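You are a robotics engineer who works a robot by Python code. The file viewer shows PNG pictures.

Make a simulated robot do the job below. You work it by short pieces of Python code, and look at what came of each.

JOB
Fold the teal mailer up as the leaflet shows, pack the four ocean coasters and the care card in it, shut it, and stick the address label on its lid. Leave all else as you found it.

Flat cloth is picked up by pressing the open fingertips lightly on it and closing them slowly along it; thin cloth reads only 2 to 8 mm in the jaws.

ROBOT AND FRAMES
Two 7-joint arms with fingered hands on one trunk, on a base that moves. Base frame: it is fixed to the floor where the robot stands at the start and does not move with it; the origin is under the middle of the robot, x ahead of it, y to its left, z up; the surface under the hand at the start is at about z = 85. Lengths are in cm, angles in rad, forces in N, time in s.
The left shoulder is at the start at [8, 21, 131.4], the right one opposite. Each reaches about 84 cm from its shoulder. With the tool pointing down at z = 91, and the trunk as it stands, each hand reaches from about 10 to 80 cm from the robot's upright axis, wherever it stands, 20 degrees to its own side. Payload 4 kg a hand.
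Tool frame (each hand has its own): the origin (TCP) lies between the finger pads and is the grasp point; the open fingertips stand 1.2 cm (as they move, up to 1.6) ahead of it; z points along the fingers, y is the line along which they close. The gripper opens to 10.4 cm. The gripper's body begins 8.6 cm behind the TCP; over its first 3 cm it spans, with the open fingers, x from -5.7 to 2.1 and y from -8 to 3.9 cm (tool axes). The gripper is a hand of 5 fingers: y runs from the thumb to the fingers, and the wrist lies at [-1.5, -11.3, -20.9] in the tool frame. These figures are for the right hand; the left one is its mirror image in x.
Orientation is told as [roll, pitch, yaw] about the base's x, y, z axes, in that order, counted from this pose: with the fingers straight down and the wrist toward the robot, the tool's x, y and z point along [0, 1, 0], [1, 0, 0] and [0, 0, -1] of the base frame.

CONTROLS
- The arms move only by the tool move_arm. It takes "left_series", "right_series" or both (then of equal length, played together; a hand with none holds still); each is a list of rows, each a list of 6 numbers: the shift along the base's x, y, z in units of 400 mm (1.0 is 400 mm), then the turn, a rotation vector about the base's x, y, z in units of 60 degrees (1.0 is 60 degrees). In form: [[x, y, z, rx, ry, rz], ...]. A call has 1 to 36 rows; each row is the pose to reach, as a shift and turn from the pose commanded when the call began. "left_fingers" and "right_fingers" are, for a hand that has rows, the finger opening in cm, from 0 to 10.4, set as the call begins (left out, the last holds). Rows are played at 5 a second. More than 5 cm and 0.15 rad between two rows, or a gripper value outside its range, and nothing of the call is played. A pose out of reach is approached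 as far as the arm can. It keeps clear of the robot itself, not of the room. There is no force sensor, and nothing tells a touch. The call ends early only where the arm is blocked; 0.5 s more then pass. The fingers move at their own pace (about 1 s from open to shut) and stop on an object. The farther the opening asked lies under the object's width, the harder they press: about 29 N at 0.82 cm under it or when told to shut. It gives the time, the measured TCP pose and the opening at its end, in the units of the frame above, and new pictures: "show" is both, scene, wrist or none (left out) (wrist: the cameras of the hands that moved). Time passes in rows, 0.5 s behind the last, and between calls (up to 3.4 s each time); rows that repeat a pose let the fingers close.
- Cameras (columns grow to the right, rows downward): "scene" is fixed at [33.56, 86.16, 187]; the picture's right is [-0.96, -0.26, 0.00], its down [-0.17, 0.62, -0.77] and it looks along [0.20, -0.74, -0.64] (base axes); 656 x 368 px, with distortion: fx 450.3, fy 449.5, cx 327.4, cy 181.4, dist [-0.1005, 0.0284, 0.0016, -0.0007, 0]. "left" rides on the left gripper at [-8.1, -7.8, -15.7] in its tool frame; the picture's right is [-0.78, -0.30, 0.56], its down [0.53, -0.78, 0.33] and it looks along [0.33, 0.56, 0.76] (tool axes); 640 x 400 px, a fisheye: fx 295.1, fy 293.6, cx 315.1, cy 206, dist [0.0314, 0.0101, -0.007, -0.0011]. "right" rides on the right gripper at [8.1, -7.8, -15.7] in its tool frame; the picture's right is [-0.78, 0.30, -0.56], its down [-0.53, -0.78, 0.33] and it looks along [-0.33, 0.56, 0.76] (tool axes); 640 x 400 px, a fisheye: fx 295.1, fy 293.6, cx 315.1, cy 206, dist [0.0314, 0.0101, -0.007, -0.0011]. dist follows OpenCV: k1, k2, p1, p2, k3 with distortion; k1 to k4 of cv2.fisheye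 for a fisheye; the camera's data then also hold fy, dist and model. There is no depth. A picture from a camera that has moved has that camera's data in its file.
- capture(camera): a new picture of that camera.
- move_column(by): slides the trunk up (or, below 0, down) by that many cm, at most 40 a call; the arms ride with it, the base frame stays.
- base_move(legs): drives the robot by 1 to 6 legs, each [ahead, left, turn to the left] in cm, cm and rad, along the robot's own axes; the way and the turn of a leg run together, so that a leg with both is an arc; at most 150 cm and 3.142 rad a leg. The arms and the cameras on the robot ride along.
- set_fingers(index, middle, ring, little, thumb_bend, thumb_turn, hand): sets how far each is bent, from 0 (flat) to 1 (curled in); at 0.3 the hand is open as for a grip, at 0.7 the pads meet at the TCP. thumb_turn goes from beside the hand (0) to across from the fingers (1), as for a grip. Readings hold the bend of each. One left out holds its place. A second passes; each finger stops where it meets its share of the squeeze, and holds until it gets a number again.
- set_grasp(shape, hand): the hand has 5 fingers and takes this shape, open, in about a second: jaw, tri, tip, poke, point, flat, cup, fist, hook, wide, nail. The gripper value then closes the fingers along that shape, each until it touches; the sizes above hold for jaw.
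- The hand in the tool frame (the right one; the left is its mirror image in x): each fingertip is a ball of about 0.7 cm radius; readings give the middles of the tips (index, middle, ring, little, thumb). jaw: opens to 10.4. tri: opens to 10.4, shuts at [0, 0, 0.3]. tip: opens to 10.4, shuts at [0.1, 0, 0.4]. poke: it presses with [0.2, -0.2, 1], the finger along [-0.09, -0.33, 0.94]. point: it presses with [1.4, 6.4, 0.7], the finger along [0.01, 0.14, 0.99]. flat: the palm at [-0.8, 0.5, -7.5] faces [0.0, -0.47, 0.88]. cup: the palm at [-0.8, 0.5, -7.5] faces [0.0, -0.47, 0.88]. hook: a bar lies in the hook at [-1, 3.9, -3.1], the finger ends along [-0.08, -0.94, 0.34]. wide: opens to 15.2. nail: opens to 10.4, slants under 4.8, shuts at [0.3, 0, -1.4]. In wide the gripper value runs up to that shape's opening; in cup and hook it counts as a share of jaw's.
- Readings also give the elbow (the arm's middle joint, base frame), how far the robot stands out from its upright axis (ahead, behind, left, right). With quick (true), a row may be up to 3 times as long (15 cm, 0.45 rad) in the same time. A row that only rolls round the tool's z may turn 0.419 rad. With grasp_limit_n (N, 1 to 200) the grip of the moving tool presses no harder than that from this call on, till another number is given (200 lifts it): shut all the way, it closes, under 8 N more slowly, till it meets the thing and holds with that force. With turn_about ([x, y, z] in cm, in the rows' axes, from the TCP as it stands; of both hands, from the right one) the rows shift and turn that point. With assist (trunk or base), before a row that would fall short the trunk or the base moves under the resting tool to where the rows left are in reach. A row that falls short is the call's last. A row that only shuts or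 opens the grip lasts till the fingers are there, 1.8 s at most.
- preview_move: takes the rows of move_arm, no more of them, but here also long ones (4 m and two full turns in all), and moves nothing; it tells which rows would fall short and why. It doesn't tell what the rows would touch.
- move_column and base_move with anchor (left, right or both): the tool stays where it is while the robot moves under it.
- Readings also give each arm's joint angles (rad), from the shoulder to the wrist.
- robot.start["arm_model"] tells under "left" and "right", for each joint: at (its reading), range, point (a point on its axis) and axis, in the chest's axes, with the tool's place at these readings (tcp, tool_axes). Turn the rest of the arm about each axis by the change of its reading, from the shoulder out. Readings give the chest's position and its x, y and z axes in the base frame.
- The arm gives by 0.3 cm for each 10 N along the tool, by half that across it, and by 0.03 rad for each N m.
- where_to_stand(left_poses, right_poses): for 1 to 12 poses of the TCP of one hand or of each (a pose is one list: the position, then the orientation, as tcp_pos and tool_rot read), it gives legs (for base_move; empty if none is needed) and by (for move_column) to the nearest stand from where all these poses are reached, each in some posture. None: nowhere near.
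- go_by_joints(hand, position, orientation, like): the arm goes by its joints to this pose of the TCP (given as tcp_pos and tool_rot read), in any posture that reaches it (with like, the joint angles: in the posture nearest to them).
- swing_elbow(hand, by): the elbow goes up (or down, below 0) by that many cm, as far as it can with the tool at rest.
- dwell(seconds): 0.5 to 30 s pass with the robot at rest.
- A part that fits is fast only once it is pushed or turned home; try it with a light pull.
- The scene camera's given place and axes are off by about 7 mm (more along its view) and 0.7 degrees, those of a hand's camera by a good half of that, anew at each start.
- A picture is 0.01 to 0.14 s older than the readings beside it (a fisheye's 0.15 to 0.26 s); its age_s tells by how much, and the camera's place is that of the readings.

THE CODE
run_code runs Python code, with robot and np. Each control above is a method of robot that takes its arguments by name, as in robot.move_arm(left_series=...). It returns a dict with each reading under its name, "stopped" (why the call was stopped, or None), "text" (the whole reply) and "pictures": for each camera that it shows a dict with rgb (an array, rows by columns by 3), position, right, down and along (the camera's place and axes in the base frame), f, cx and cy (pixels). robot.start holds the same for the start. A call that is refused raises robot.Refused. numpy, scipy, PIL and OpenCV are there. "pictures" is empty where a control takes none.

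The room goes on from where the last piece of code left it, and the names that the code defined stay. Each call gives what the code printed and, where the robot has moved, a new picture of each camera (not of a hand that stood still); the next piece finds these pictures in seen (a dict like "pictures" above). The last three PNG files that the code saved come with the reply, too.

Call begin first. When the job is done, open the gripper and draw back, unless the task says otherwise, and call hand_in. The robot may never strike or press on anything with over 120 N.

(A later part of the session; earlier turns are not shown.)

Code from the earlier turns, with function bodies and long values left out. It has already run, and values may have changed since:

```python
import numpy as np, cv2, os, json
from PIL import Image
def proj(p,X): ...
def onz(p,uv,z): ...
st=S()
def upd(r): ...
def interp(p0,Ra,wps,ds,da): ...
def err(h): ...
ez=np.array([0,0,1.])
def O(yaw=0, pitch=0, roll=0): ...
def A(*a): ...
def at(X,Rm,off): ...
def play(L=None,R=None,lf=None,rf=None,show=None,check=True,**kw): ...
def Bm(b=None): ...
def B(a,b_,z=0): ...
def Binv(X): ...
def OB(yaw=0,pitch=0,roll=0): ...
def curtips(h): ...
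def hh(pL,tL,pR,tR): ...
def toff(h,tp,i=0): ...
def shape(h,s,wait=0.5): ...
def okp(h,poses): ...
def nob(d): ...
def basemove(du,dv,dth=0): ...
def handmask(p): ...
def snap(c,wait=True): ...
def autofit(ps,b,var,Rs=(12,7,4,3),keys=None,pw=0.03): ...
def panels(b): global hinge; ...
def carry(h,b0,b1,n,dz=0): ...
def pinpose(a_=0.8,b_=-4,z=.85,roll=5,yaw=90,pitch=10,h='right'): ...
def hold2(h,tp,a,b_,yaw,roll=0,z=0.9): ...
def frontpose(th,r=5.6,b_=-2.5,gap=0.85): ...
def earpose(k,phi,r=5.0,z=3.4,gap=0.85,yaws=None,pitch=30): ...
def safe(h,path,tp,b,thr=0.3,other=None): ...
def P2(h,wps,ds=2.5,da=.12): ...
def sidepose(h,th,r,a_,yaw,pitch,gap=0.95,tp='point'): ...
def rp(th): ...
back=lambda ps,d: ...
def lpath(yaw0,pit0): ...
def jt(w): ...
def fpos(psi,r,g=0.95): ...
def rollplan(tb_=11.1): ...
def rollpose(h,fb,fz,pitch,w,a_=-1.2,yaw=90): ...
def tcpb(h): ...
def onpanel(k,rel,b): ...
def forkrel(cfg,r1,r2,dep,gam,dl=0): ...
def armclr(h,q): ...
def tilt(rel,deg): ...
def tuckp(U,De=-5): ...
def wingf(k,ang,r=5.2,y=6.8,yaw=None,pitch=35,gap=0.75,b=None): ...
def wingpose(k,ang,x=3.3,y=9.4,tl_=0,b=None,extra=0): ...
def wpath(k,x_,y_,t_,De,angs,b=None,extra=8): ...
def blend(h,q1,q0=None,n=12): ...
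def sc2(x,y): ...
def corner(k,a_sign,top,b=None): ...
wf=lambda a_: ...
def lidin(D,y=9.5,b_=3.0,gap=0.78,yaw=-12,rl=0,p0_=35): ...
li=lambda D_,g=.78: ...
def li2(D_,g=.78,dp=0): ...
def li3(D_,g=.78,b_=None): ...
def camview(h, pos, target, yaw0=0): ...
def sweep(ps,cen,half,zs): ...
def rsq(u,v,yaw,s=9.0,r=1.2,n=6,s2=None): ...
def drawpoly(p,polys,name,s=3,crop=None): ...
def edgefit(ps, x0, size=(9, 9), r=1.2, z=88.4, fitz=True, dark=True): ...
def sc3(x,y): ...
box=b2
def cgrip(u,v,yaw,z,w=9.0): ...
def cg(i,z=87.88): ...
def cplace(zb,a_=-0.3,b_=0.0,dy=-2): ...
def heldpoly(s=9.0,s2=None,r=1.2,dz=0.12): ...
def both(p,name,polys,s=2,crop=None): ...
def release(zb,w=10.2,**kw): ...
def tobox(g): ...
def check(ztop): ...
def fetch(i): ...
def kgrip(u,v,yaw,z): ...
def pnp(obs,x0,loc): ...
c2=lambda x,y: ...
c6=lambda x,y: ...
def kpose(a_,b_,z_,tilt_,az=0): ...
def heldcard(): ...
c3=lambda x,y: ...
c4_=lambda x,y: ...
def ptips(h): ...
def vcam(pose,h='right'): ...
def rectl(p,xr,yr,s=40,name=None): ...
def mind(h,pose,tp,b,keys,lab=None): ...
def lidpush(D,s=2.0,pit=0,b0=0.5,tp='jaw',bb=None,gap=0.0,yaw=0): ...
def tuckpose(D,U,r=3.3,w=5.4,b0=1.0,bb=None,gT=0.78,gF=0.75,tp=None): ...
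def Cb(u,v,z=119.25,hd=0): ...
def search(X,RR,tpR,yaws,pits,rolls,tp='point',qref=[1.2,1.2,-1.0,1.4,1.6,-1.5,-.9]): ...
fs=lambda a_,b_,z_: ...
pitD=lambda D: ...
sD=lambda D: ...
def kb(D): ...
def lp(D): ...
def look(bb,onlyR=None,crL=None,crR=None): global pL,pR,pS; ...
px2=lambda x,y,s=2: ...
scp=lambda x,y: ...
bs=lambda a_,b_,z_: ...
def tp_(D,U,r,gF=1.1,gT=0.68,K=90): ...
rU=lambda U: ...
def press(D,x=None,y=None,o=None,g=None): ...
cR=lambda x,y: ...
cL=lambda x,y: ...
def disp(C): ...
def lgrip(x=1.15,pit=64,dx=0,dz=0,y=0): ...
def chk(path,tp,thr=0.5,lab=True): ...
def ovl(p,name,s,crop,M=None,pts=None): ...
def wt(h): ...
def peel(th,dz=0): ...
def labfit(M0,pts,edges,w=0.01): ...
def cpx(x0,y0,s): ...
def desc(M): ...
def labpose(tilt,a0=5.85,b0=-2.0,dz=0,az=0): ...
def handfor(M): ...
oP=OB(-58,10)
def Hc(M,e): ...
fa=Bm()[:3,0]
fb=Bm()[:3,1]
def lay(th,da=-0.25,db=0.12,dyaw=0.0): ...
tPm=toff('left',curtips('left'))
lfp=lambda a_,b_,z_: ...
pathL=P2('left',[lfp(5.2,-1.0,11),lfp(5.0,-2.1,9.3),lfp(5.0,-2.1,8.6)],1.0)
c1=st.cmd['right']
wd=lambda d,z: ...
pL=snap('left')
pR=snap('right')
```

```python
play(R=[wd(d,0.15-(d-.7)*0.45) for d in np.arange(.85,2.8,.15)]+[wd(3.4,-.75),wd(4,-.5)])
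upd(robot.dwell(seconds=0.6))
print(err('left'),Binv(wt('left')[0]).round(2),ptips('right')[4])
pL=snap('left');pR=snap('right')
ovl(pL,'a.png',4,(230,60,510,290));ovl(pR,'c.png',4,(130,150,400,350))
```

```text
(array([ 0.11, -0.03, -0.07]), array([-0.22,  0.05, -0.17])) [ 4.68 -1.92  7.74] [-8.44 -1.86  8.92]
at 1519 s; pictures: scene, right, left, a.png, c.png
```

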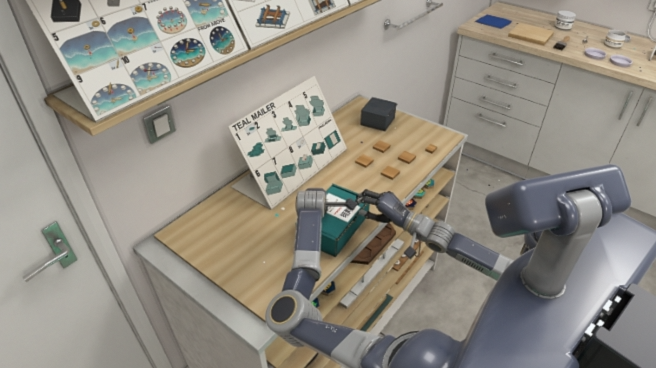

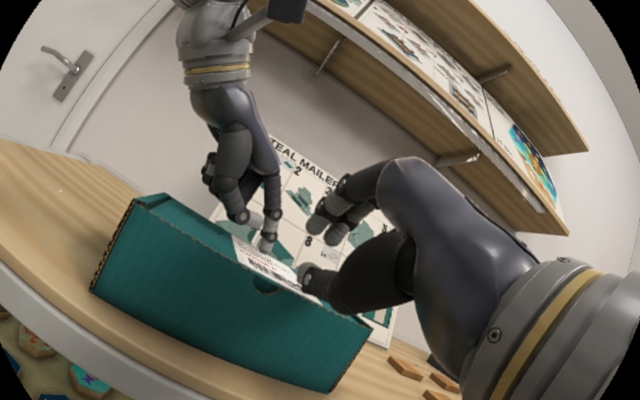

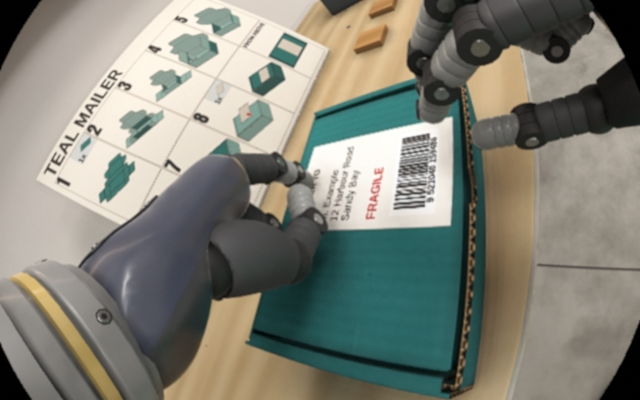

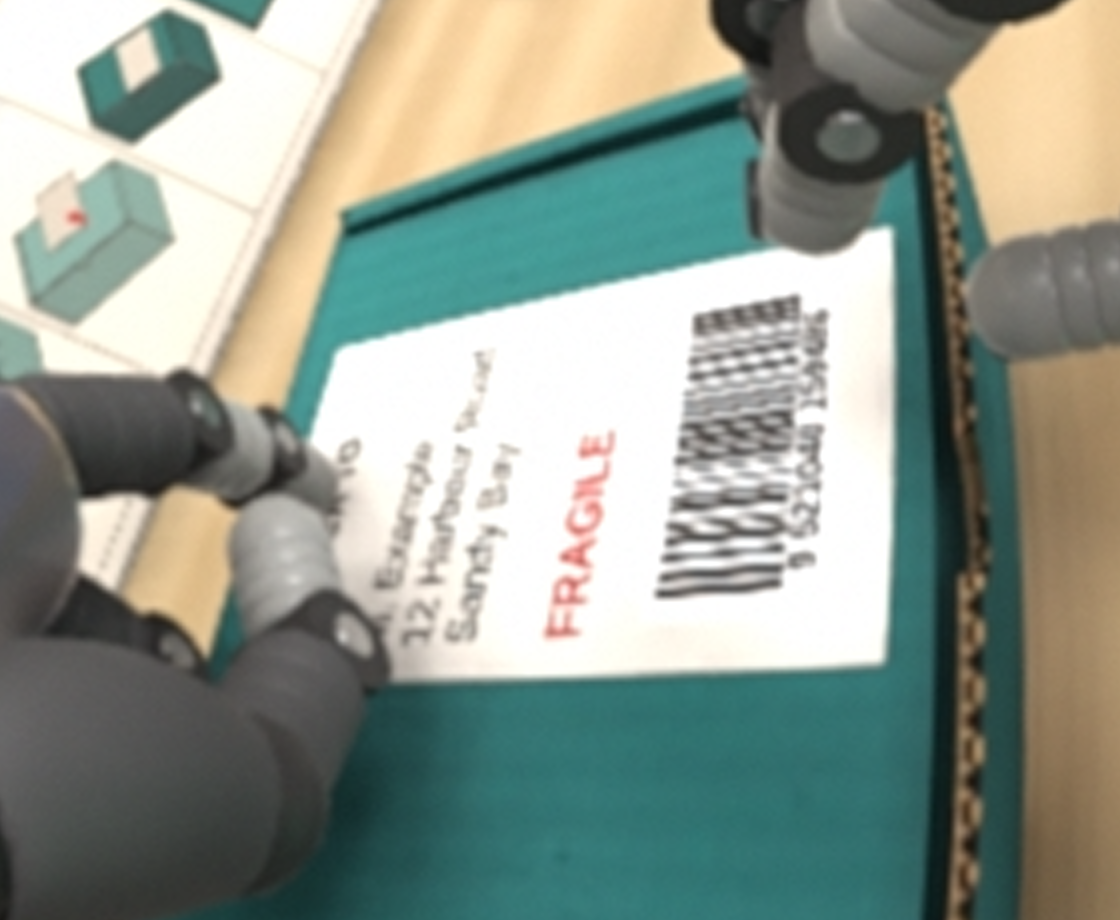

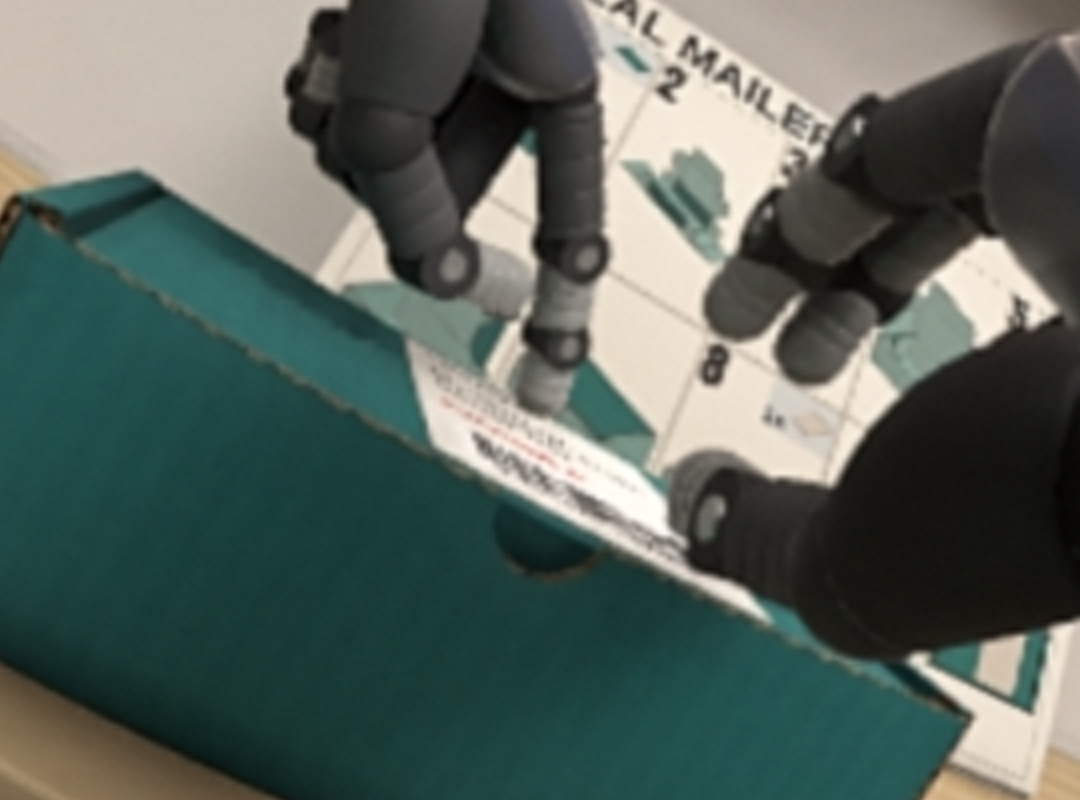

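```python
l4=cpx(230,60,4)
for nm,px,z in [('BR',(338,350),7.08),('FR',(892,229),6.9),('FL',(885,663),6.9),('left edge',(392,684),7.03),('front edge',(915,200),6.85),('front edge',(918,900),6.85),('back edge',(338,250),7.05),('back edge',(215,660),7.05),('lid right',(500,192),7.0)]: print(nm,Binv(onz(pL,l4(*px),86.4+z)).round(2))
print('lid left',Binv(onz(pL,(350,361),86.4+6.95)).round(2))
c=st.cmd['right']
pathR=P2('right',[(c[0]-fa*2+ez*2,c[1]),(c[0]-fa*2-fb*8+ez*8,OB(0,55))],2.5,.08)
print(okp('right',pathR));play(R=pathR);print(st.r['right_joint angles'])
```

```text
BR [ 5.64 -5.63  7.08]
FR [-5.89 -5.45  6.9 ]
FL [-5.82  2.16  6.9 ]
left edge [2.08 2.13 7.03]
front edge [-6.3  -6.05  6.85]
front edge [-6.45  5.23  6.85]
back edge [ 6.71 -8.92  7.05]
back edge [6.45 1.49 7.05]
lid right [ 2.35 -9.14  7.  ]
lid left [-1.49  9.65  6.95]
every row is in reach
[1.386, 0.997, -1.524, 1.845, 0.471, -0.173, 0.546]
at 1521 s; pictures: scene, right
```

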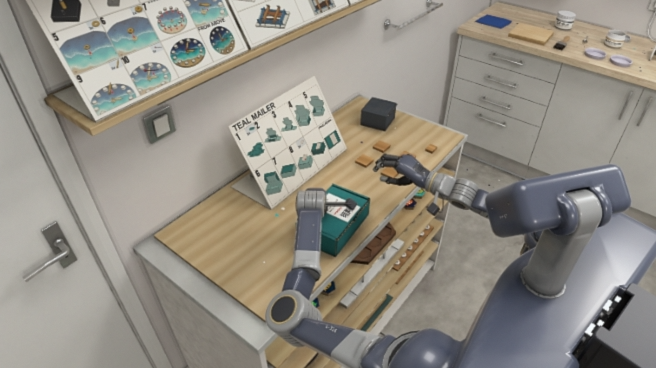

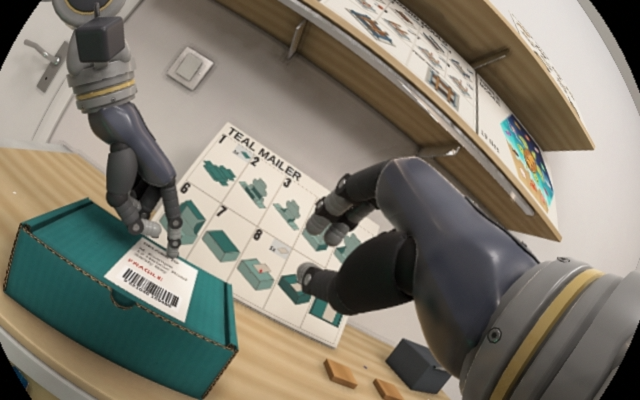

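```python
def presspt(a_,b_,zc,hover=8.8,hold=5):
    cur=st.cmd['left'];P_=Binv(cur[0]+cur[1]@tPm)
    wps=[] if abs(P_[0]-a_)+abs(P_[1]-b_)<.5 else [lfp(P_[0],P_[1],hover),lfp(a_,b_,hover),lfp(a_,b_,8.0)]
    p1=P2('left',wps,1.5) if wps else [cur]
    p2=interp(*p1[-1],[lfp(a_,b_,zc)],0.15,.1)
    play(L=p1+p2+[p2[-1]]*hold)
    print((a_,b_,zc),'tip',Binv(wt('left')[0]).round(2),'err',err('left')[0],'finger',curtips('left')[0])
presspt(4.7,-1.9,7.45)
presspt(0,-1.7,7.25)
pL=snap('left');pR=snap('right')
ovl(pL,'a.png',3,(180,40,520,330));ovl(pR,'c.png',4,(0,170,260,400))
```

```text
(4.7, -1.9, 7.45) tip [ 4.56 -1.92  7.77] err [-0.02 -0.05  0.32] finger [1.44 6.26 0.01]
(0, -1.7, 7.25) tip [ 0.05 -1.84  7.39] err [ 0.2  -0.14  0.13] finger [1.44 6.26 0.01]
at 1528 s; pictures: scene, left, a.png, c.png
```

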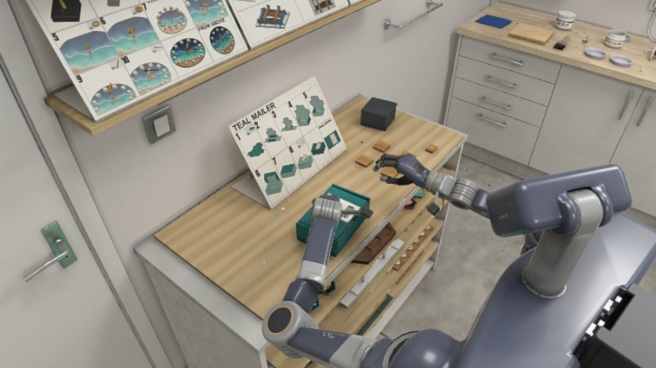

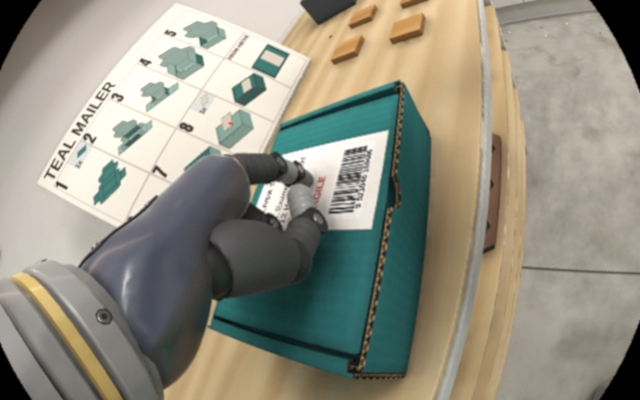

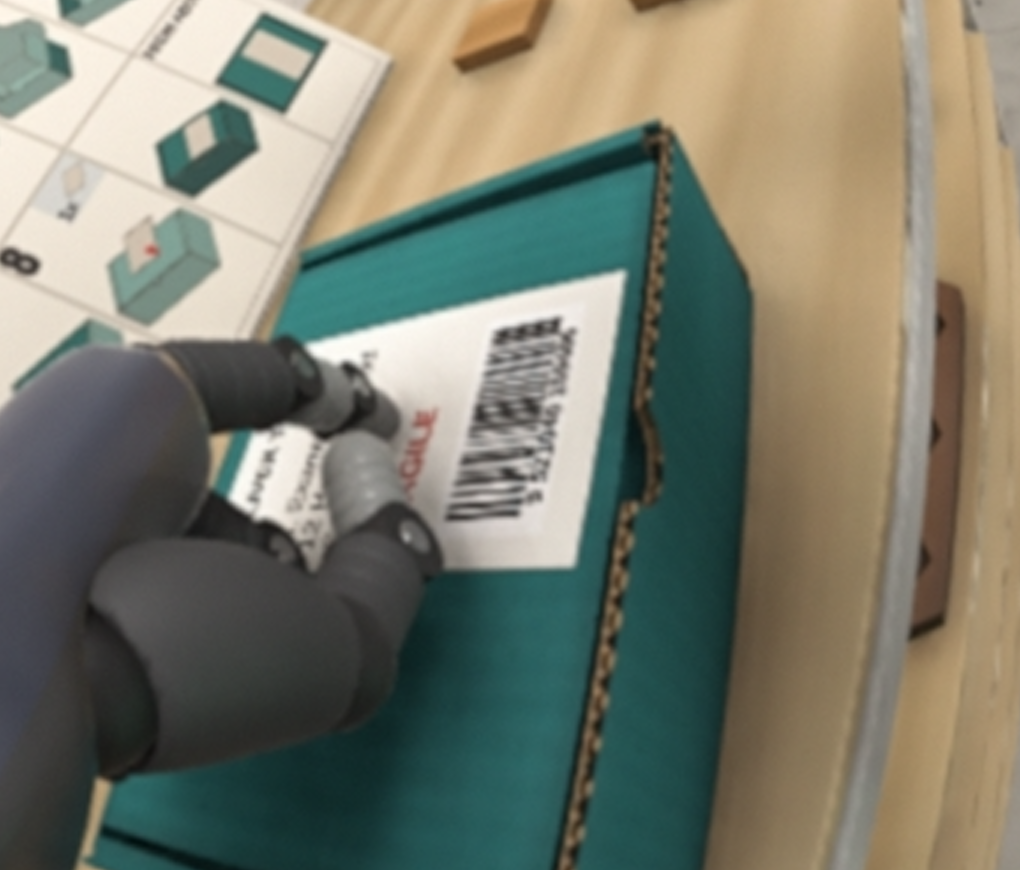

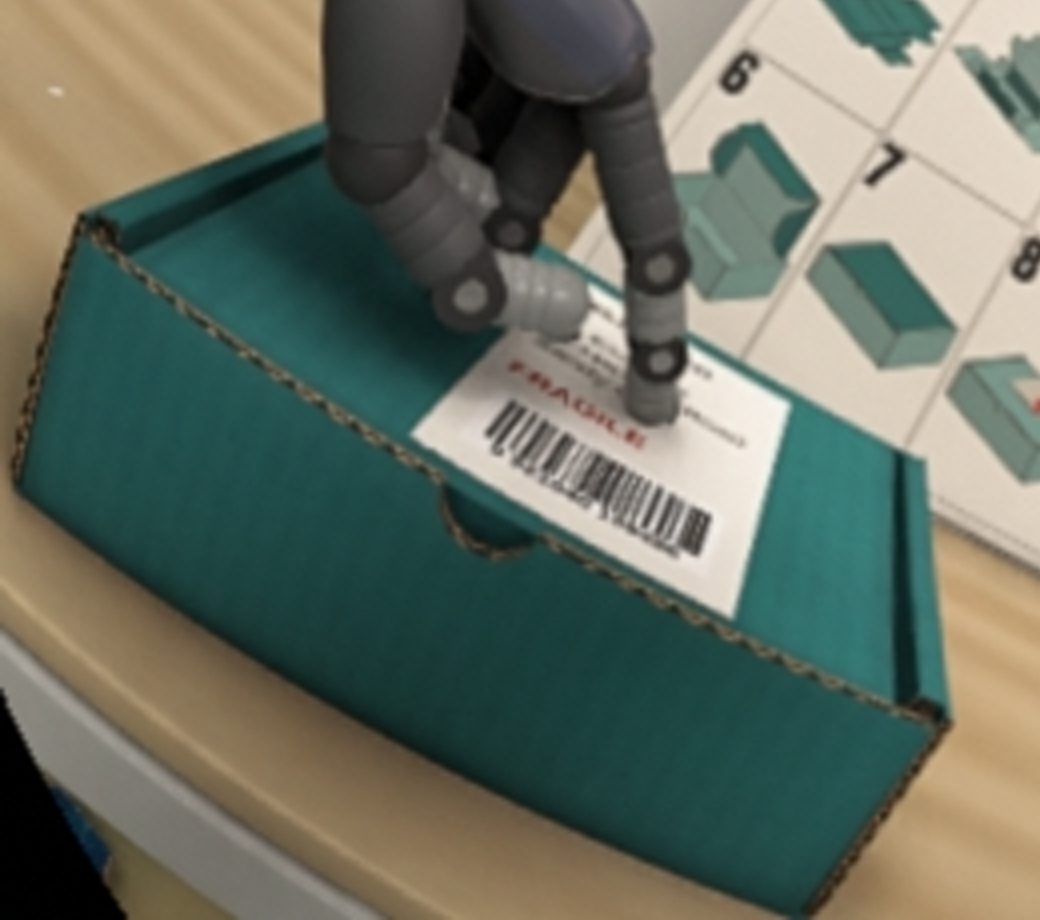

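```python
presspt(0,-1.7,7.05)
z_mid=Binv(wt('left')[0])[2]
if z_mid>7.25:
    presspt(-4.4,-1.7,6.9)
pL=snap('left');pR=snap('right')
ovl(pR,'c.png',4,(0,170,260,400))
```

```text
(0, -1.7, 7.05) tip [ 0.02 -1.8   7.36] err [ 0.14 -0.14  0.2 ] finger [ 1.4   6.26 -0.06]
(-4.4, -1.7, 6.9) tip [-4.34 -1.83  7.37] err [ 0.16 -0.04  0.36] finger [ 1.47  6.38 -0.02]
at 1535 s; pictures: scene, left, c.png
```

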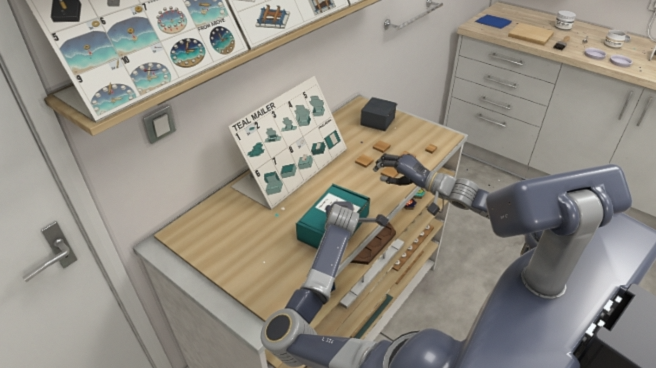

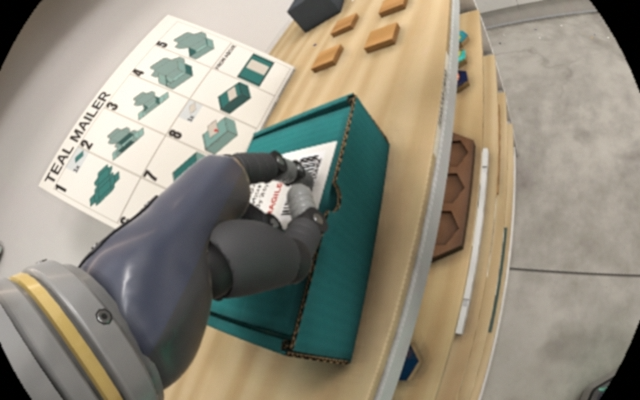

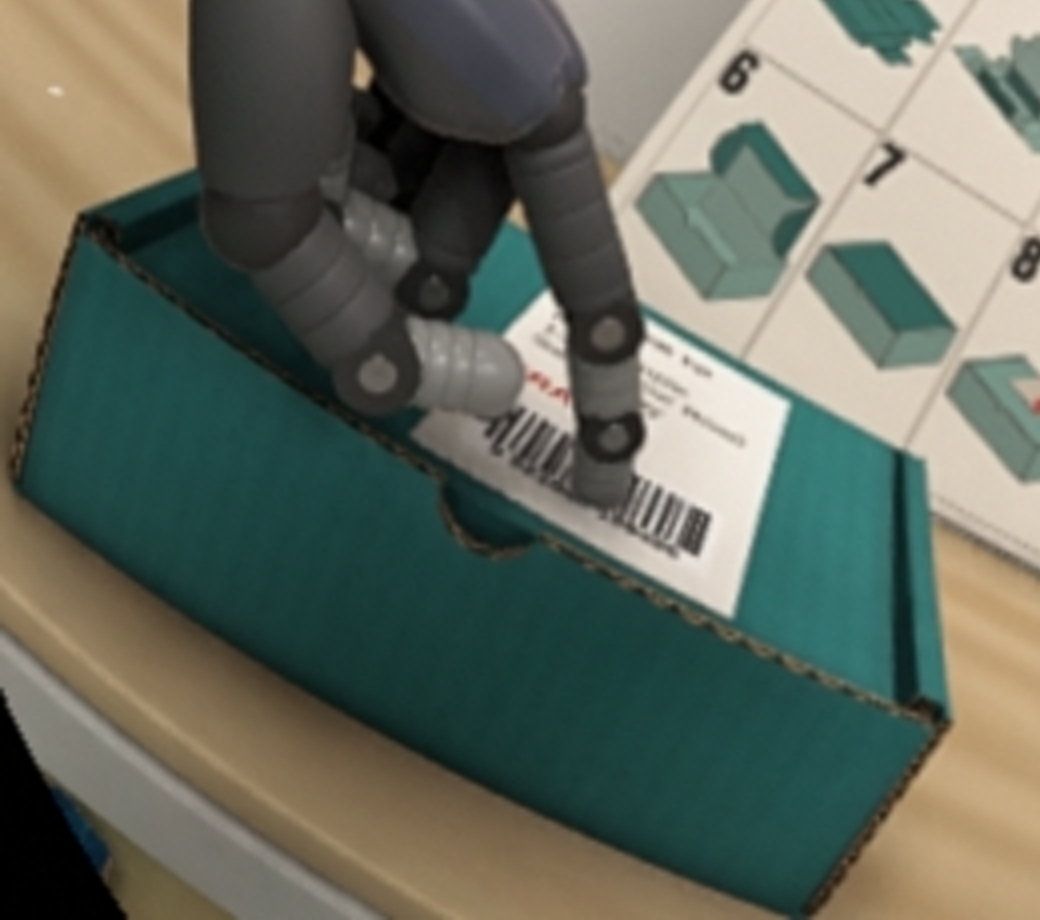

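```python
for a_,b_,z_ in [(-4.6,1.0,6.95),(-4.6,-4.3,6.95),(4.4,-4.4,7.35),(4.4,1.0,7.35)]:
    presspt(a_,b_,z_,hold=3)
cur=st.cmd['left']
play(L=P2('left',[lfp(4.4,1.0,9.0),lfp(7.5,5,13)],1.5))
pL=snap('left');pR=snap('right');pA=pL
def orthoB(p,z,name,s=45):
    aa=np.arange(9,-9,-1/s);bb_=np.arange(12,-12,-1/s);Aa,Bb=np.meshgrid(aa,bb_,indexing='ij')
    zz=z+0.04*np.clip(Aa,-7,7)
    Pw=(Bm()@np.stack([Aa,Bb,zz,np.ones_like(Aa)],-1).reshape(-1,4).T).T[:,:3]
    uv=proj(p,Pw).reshape(*Aa.shape,2).astype(np.float32);im=cv2.remap(np.ascontiguousarray(p['rgb']),uv[...,0],uv[...,1],cv2.INTER_CUBIC)
    if name: Image.fromarray(im).save(name)
    return im
orthoB(pL,6.8,'a.png');ovl(pR,'c.png',4,(0,170,260,400))
```

```text
(-4.6, 1.0, 6.95) tip [-4.56  0.84  7.24] err [ 0.17 -0.16  0.23] finger [ 1.44  6.28 -0.03]
(-4.6, -4.3, 6.95) tip [-4.56 -4.43  7.34] err [ 0.17 -0.13  0.33] finger [ 1.44  6.28 -0.03]
(4.4, -4.4, 7.35) tip [ 4.34 -4.67  7.48] err [-0.03 -0.16  0.11] finger [1.42 6.43 0.05]
(4.4, 1.0, 7.35) tip [4.51 0.96 7.61] err [ 0.19 -0.02  0.26] finger [1.41 6.3  0.03]
at 1553 s; pictures: scene, left, a.png, c.png
```

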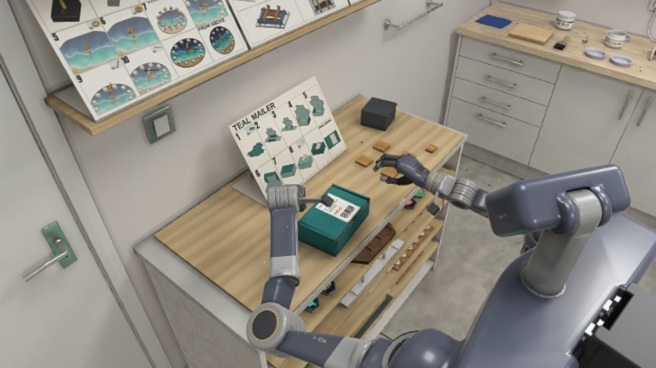

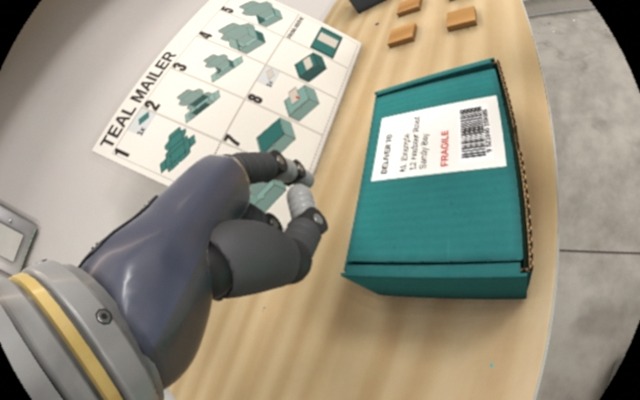

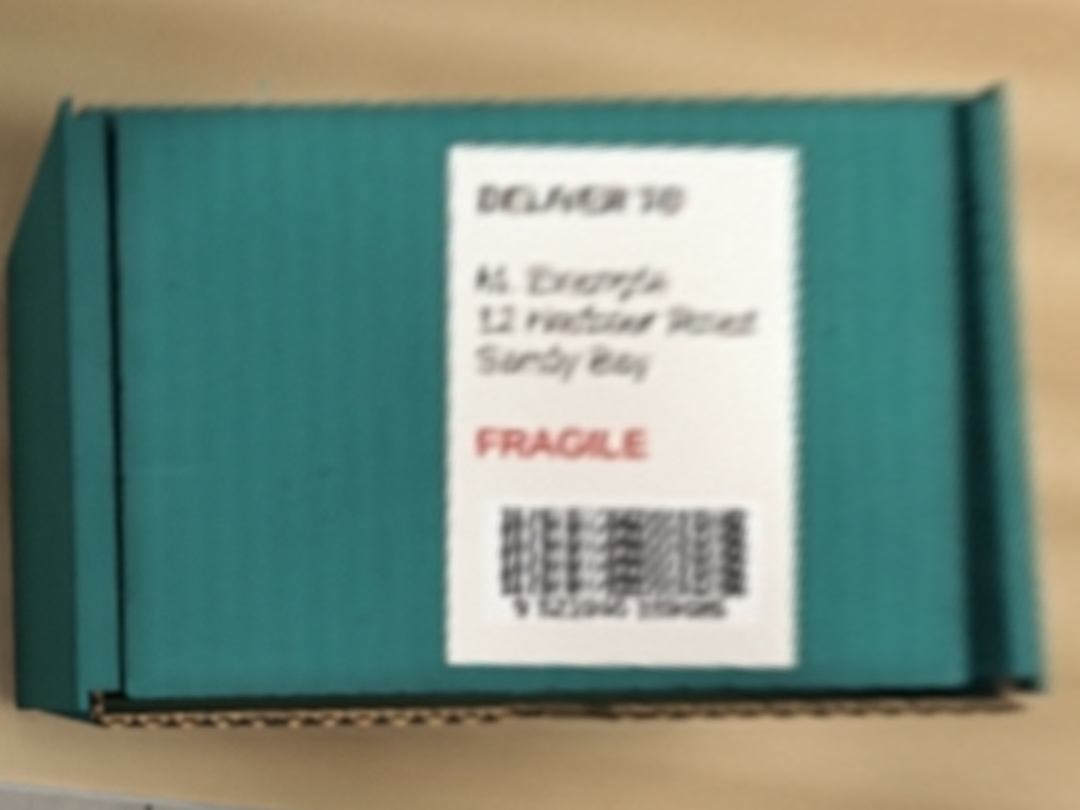

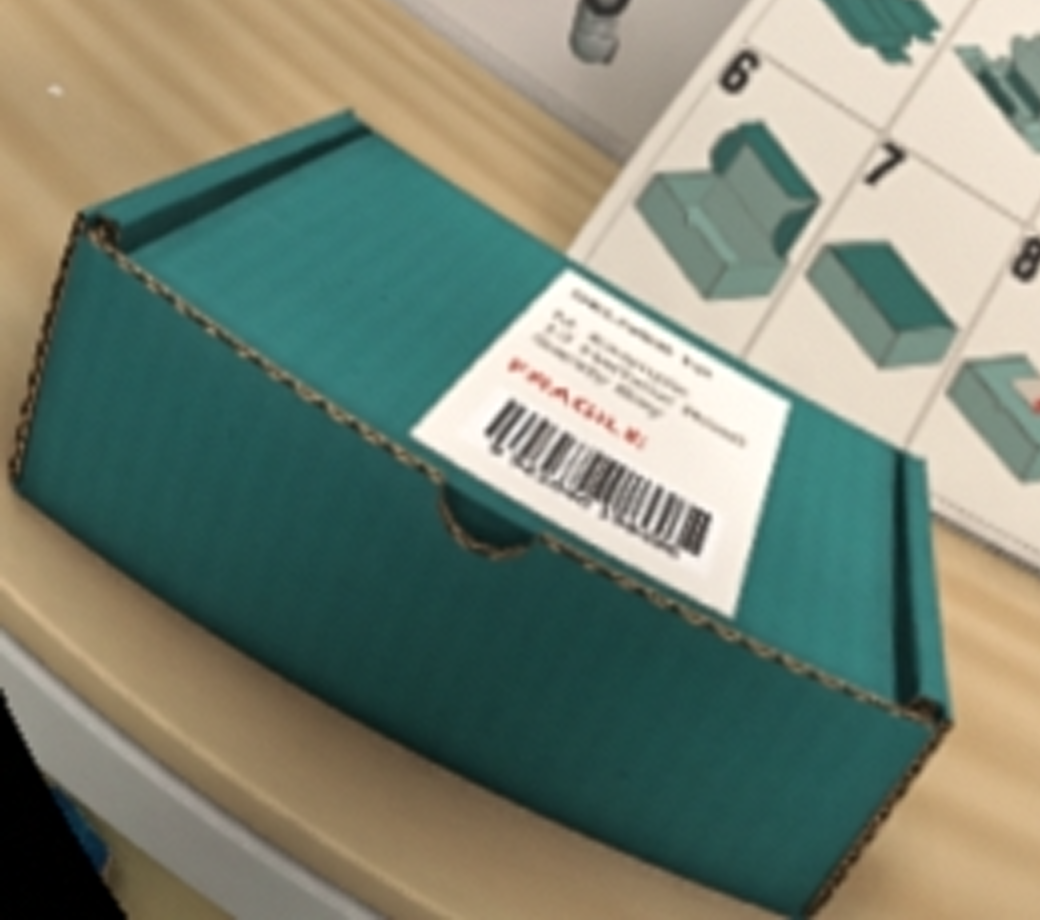

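```python
play(L=P2('left',[lfp(0,-1.7,10),lfp(0,-1.7,8.0)],1.5))
presspt(0,-1.7,7.35,hold=2)
play(L=P2('left',[lfp(0.7,-1.7,7.38)],0.1))
print(Binv(wt('left')[0]).round(2),err('left'))
play(L=P2('left',[lfp(0.7,-1.7,8.2)],0.2)+interp(*lfp(0.7,-1.7,8.2),[lfp(1,-1,10),lfp(7.5,5,13)],1.5,.1))
pL=snap('left');pR=snap('right')
i0=orthoB(pA,6.8,None);i1=orthoB(pL,6.8,'a.png')
def margins(im):
    g=im.astype(float);wh=(g.min(2)>170)&(np.abs(g[...,0]-g[...,2])<35)
    n,lb,stt,cen=cv2.connectedComponentsWithStats(cv2.morphologyEx(wh.astype(np.uint8),cv2.MORPH_CLOSE,np.ones((25,25))))
    k=1+stt[1:,4].argmax();x,y,w,h=stt[k,:4];col=g[:,x+w//2-60:x+w//2+60].mean(1);teal=(col[:,1]-col[:,0])>25
    top=y-8
    while teal[top-1]: top-=1
    return dict(x=x/45,y=y/45,w=w/45,h=h/45,back_margin=(y-top)/45)
print(margins(i0),margins(i1))
```

```text
(0, -1.7, 7.35) tip [ 0.09 -1.75  7.53] err [ 0.1  -0.04  0.15] finger [ 1.36  6.34 -0.02]
[ 0.5  -1.71  7.54] (array([-0.09, -0.08,  0.19]), array([-0.59, -0.02, -0.49]))
{'x': np.float64(9.955555555555556), 'y': np.float64(3.2666666666666666), 'w': np.float64(7.733333333333333), 'h': np.float64(11.533333333333333), 'back_margin': np.float64(0.9777777777777777)} {'x': np.float64(9.955555555555556), 'y': np.float64(3.2888888888888888), 'w': np.float64(7.844444444444444), 'h': np.float64(11.622222222222222), 'back_margin': np.float64(0.9333333333333333)}
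at 1563 s; pictures: scene, left, a.png
```

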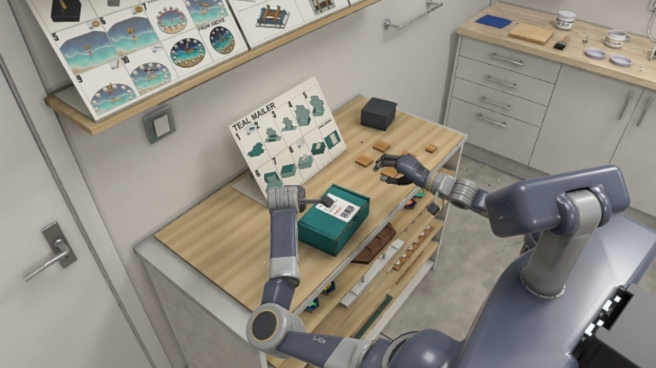

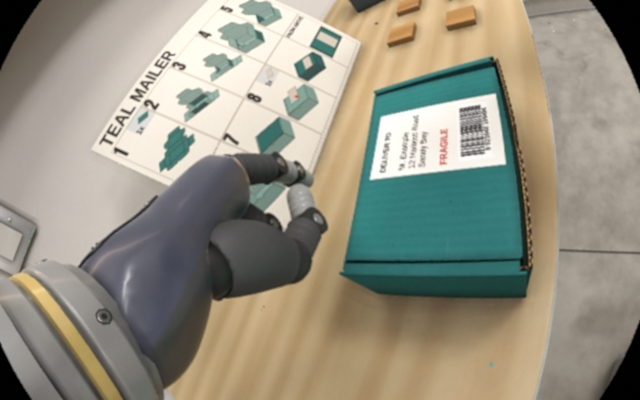

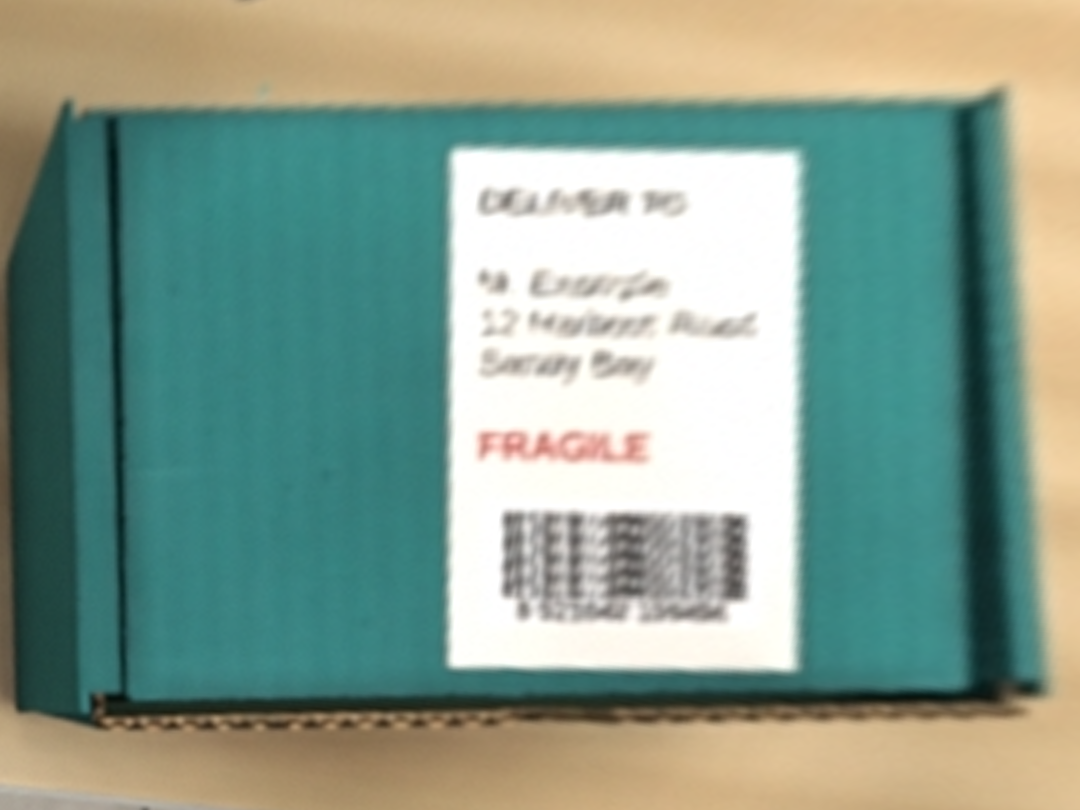

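```python
pathL=safe('left',P2('left',[lfp(4,16,18),(A(46,40,110),O(-52,8))],3),'point',box,1.5)
c=st.cmd['right']
pathR=P2('right',[(c[0]+A(-2,-8,8),OB(-5,45))],2.5,.08)
print(okp('left',pathL),okp('right',pathR))
play(L=pathL,R=pathR,grasp_limit_n=200)
shape('left','jaw');shape('right','jaw')
basemove(-10,0,0)
upd(robot.dwell(seconds=5))
print(st.r['left_gripper_width'],st.r['right_gripper_width'],st.cmd['left'][0],st.cmd['right'][0])
pS=snap('scene');pL=snap('left');pR=snap('right')
s0=robot.start['pictures']['scene']['rgb']
f_=lambda im:cv2.resize(np.ascontiguousarray(im[60:345,120:480]),None,fx=3,fy=3,interpolation=cv2.INTER_CUBIC)
Image.fromarray(f_(s0)).save('a.png');Image.fromarray(f_(pS['rgb'])).save('b.png');ovl(pL,'c.png',4,(230,20,480,240))
```

```text
every row is in reach every row is in reach
base [-15.7   37.78] -11.2
9.55 9.87 [ 35.99  40.11 109.91] [ 35.61  -6.08 112.05]
at 1579 s; pictures: scene, right, left, a.png, b.png, c.png
```

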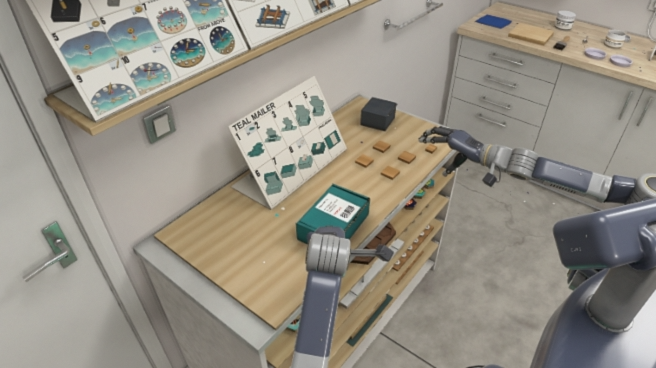

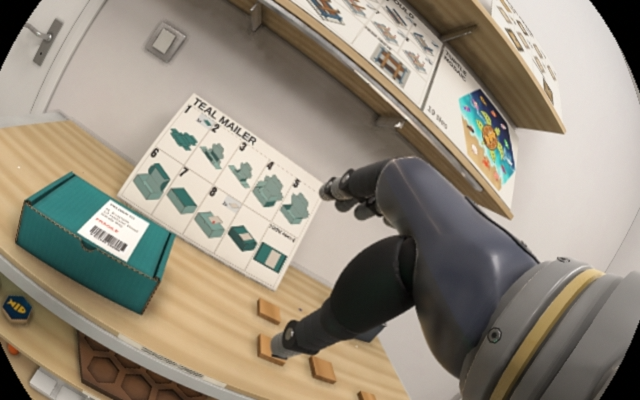

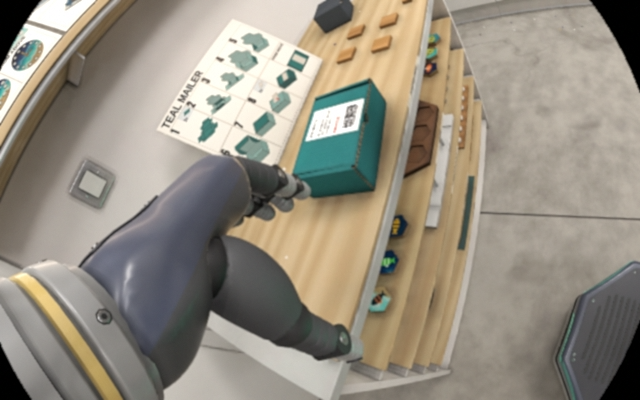

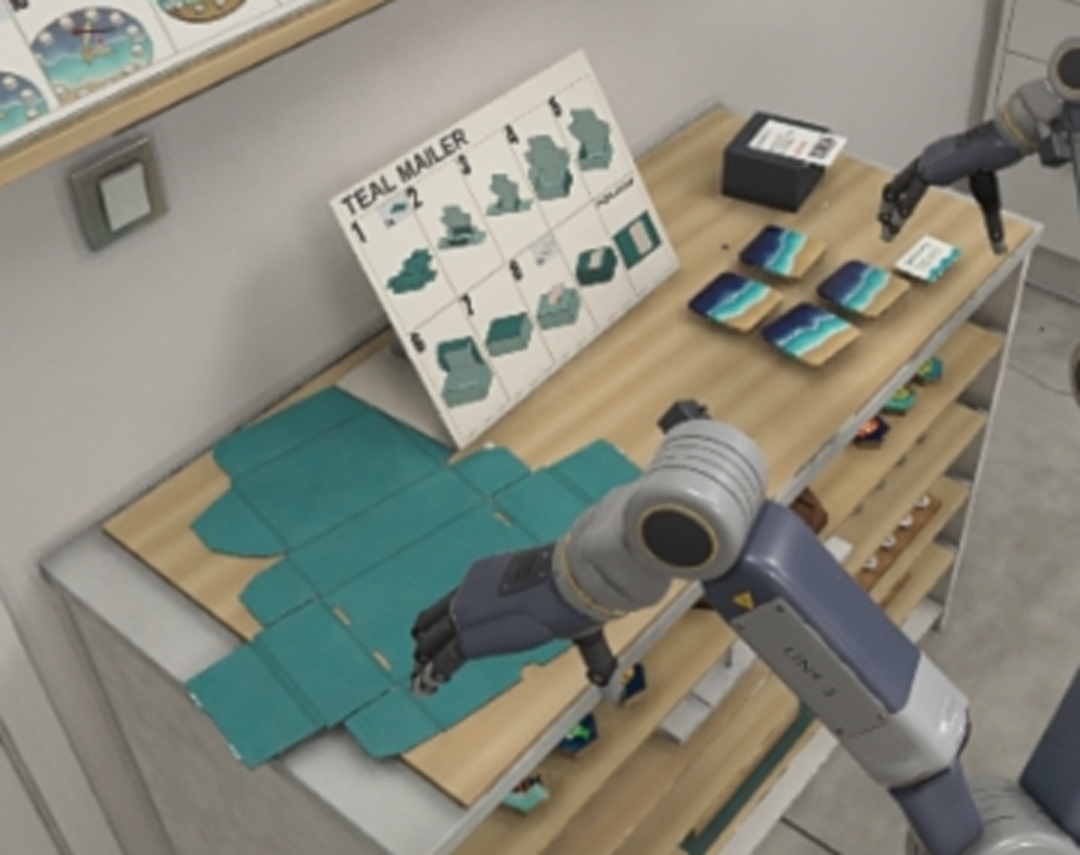

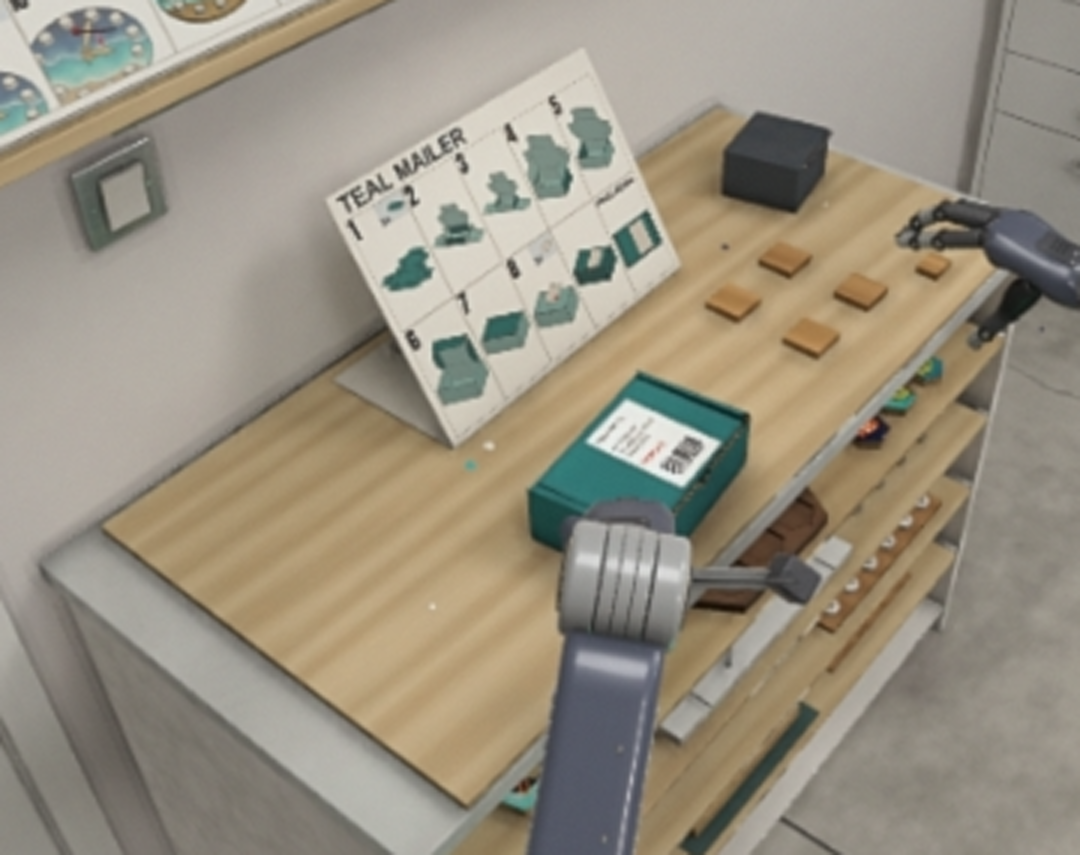

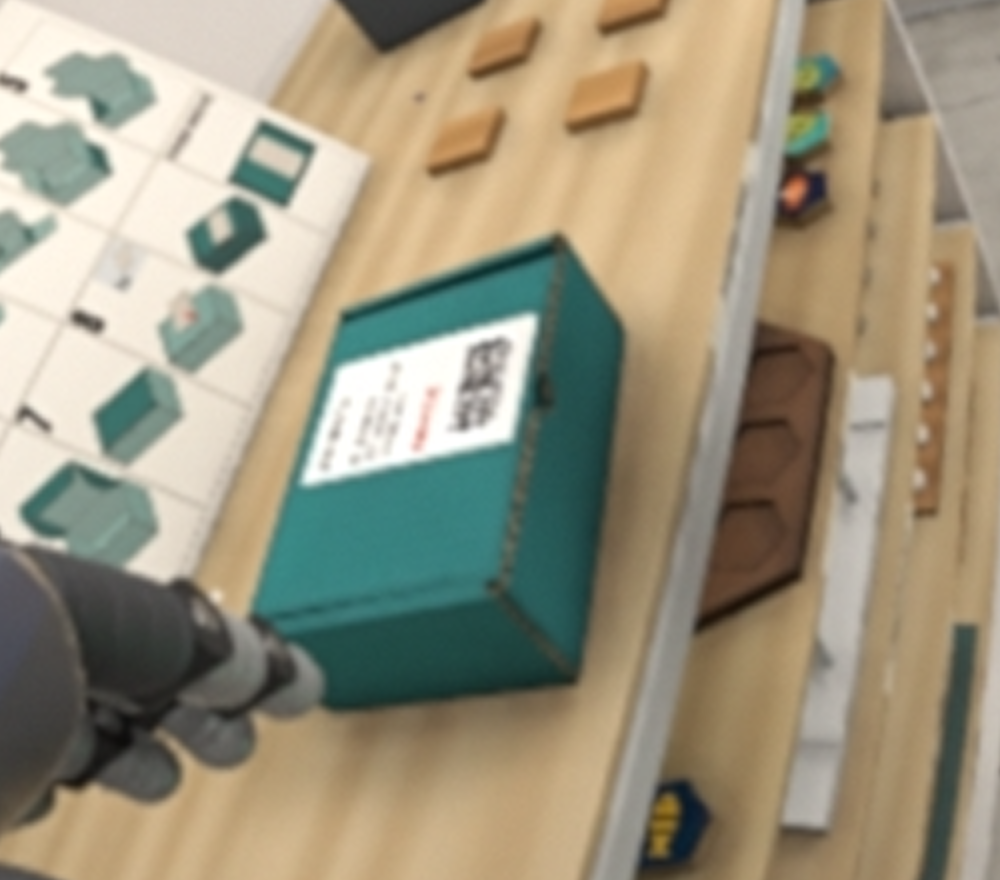

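Request:
hand_in()

```text
Handed in.
```

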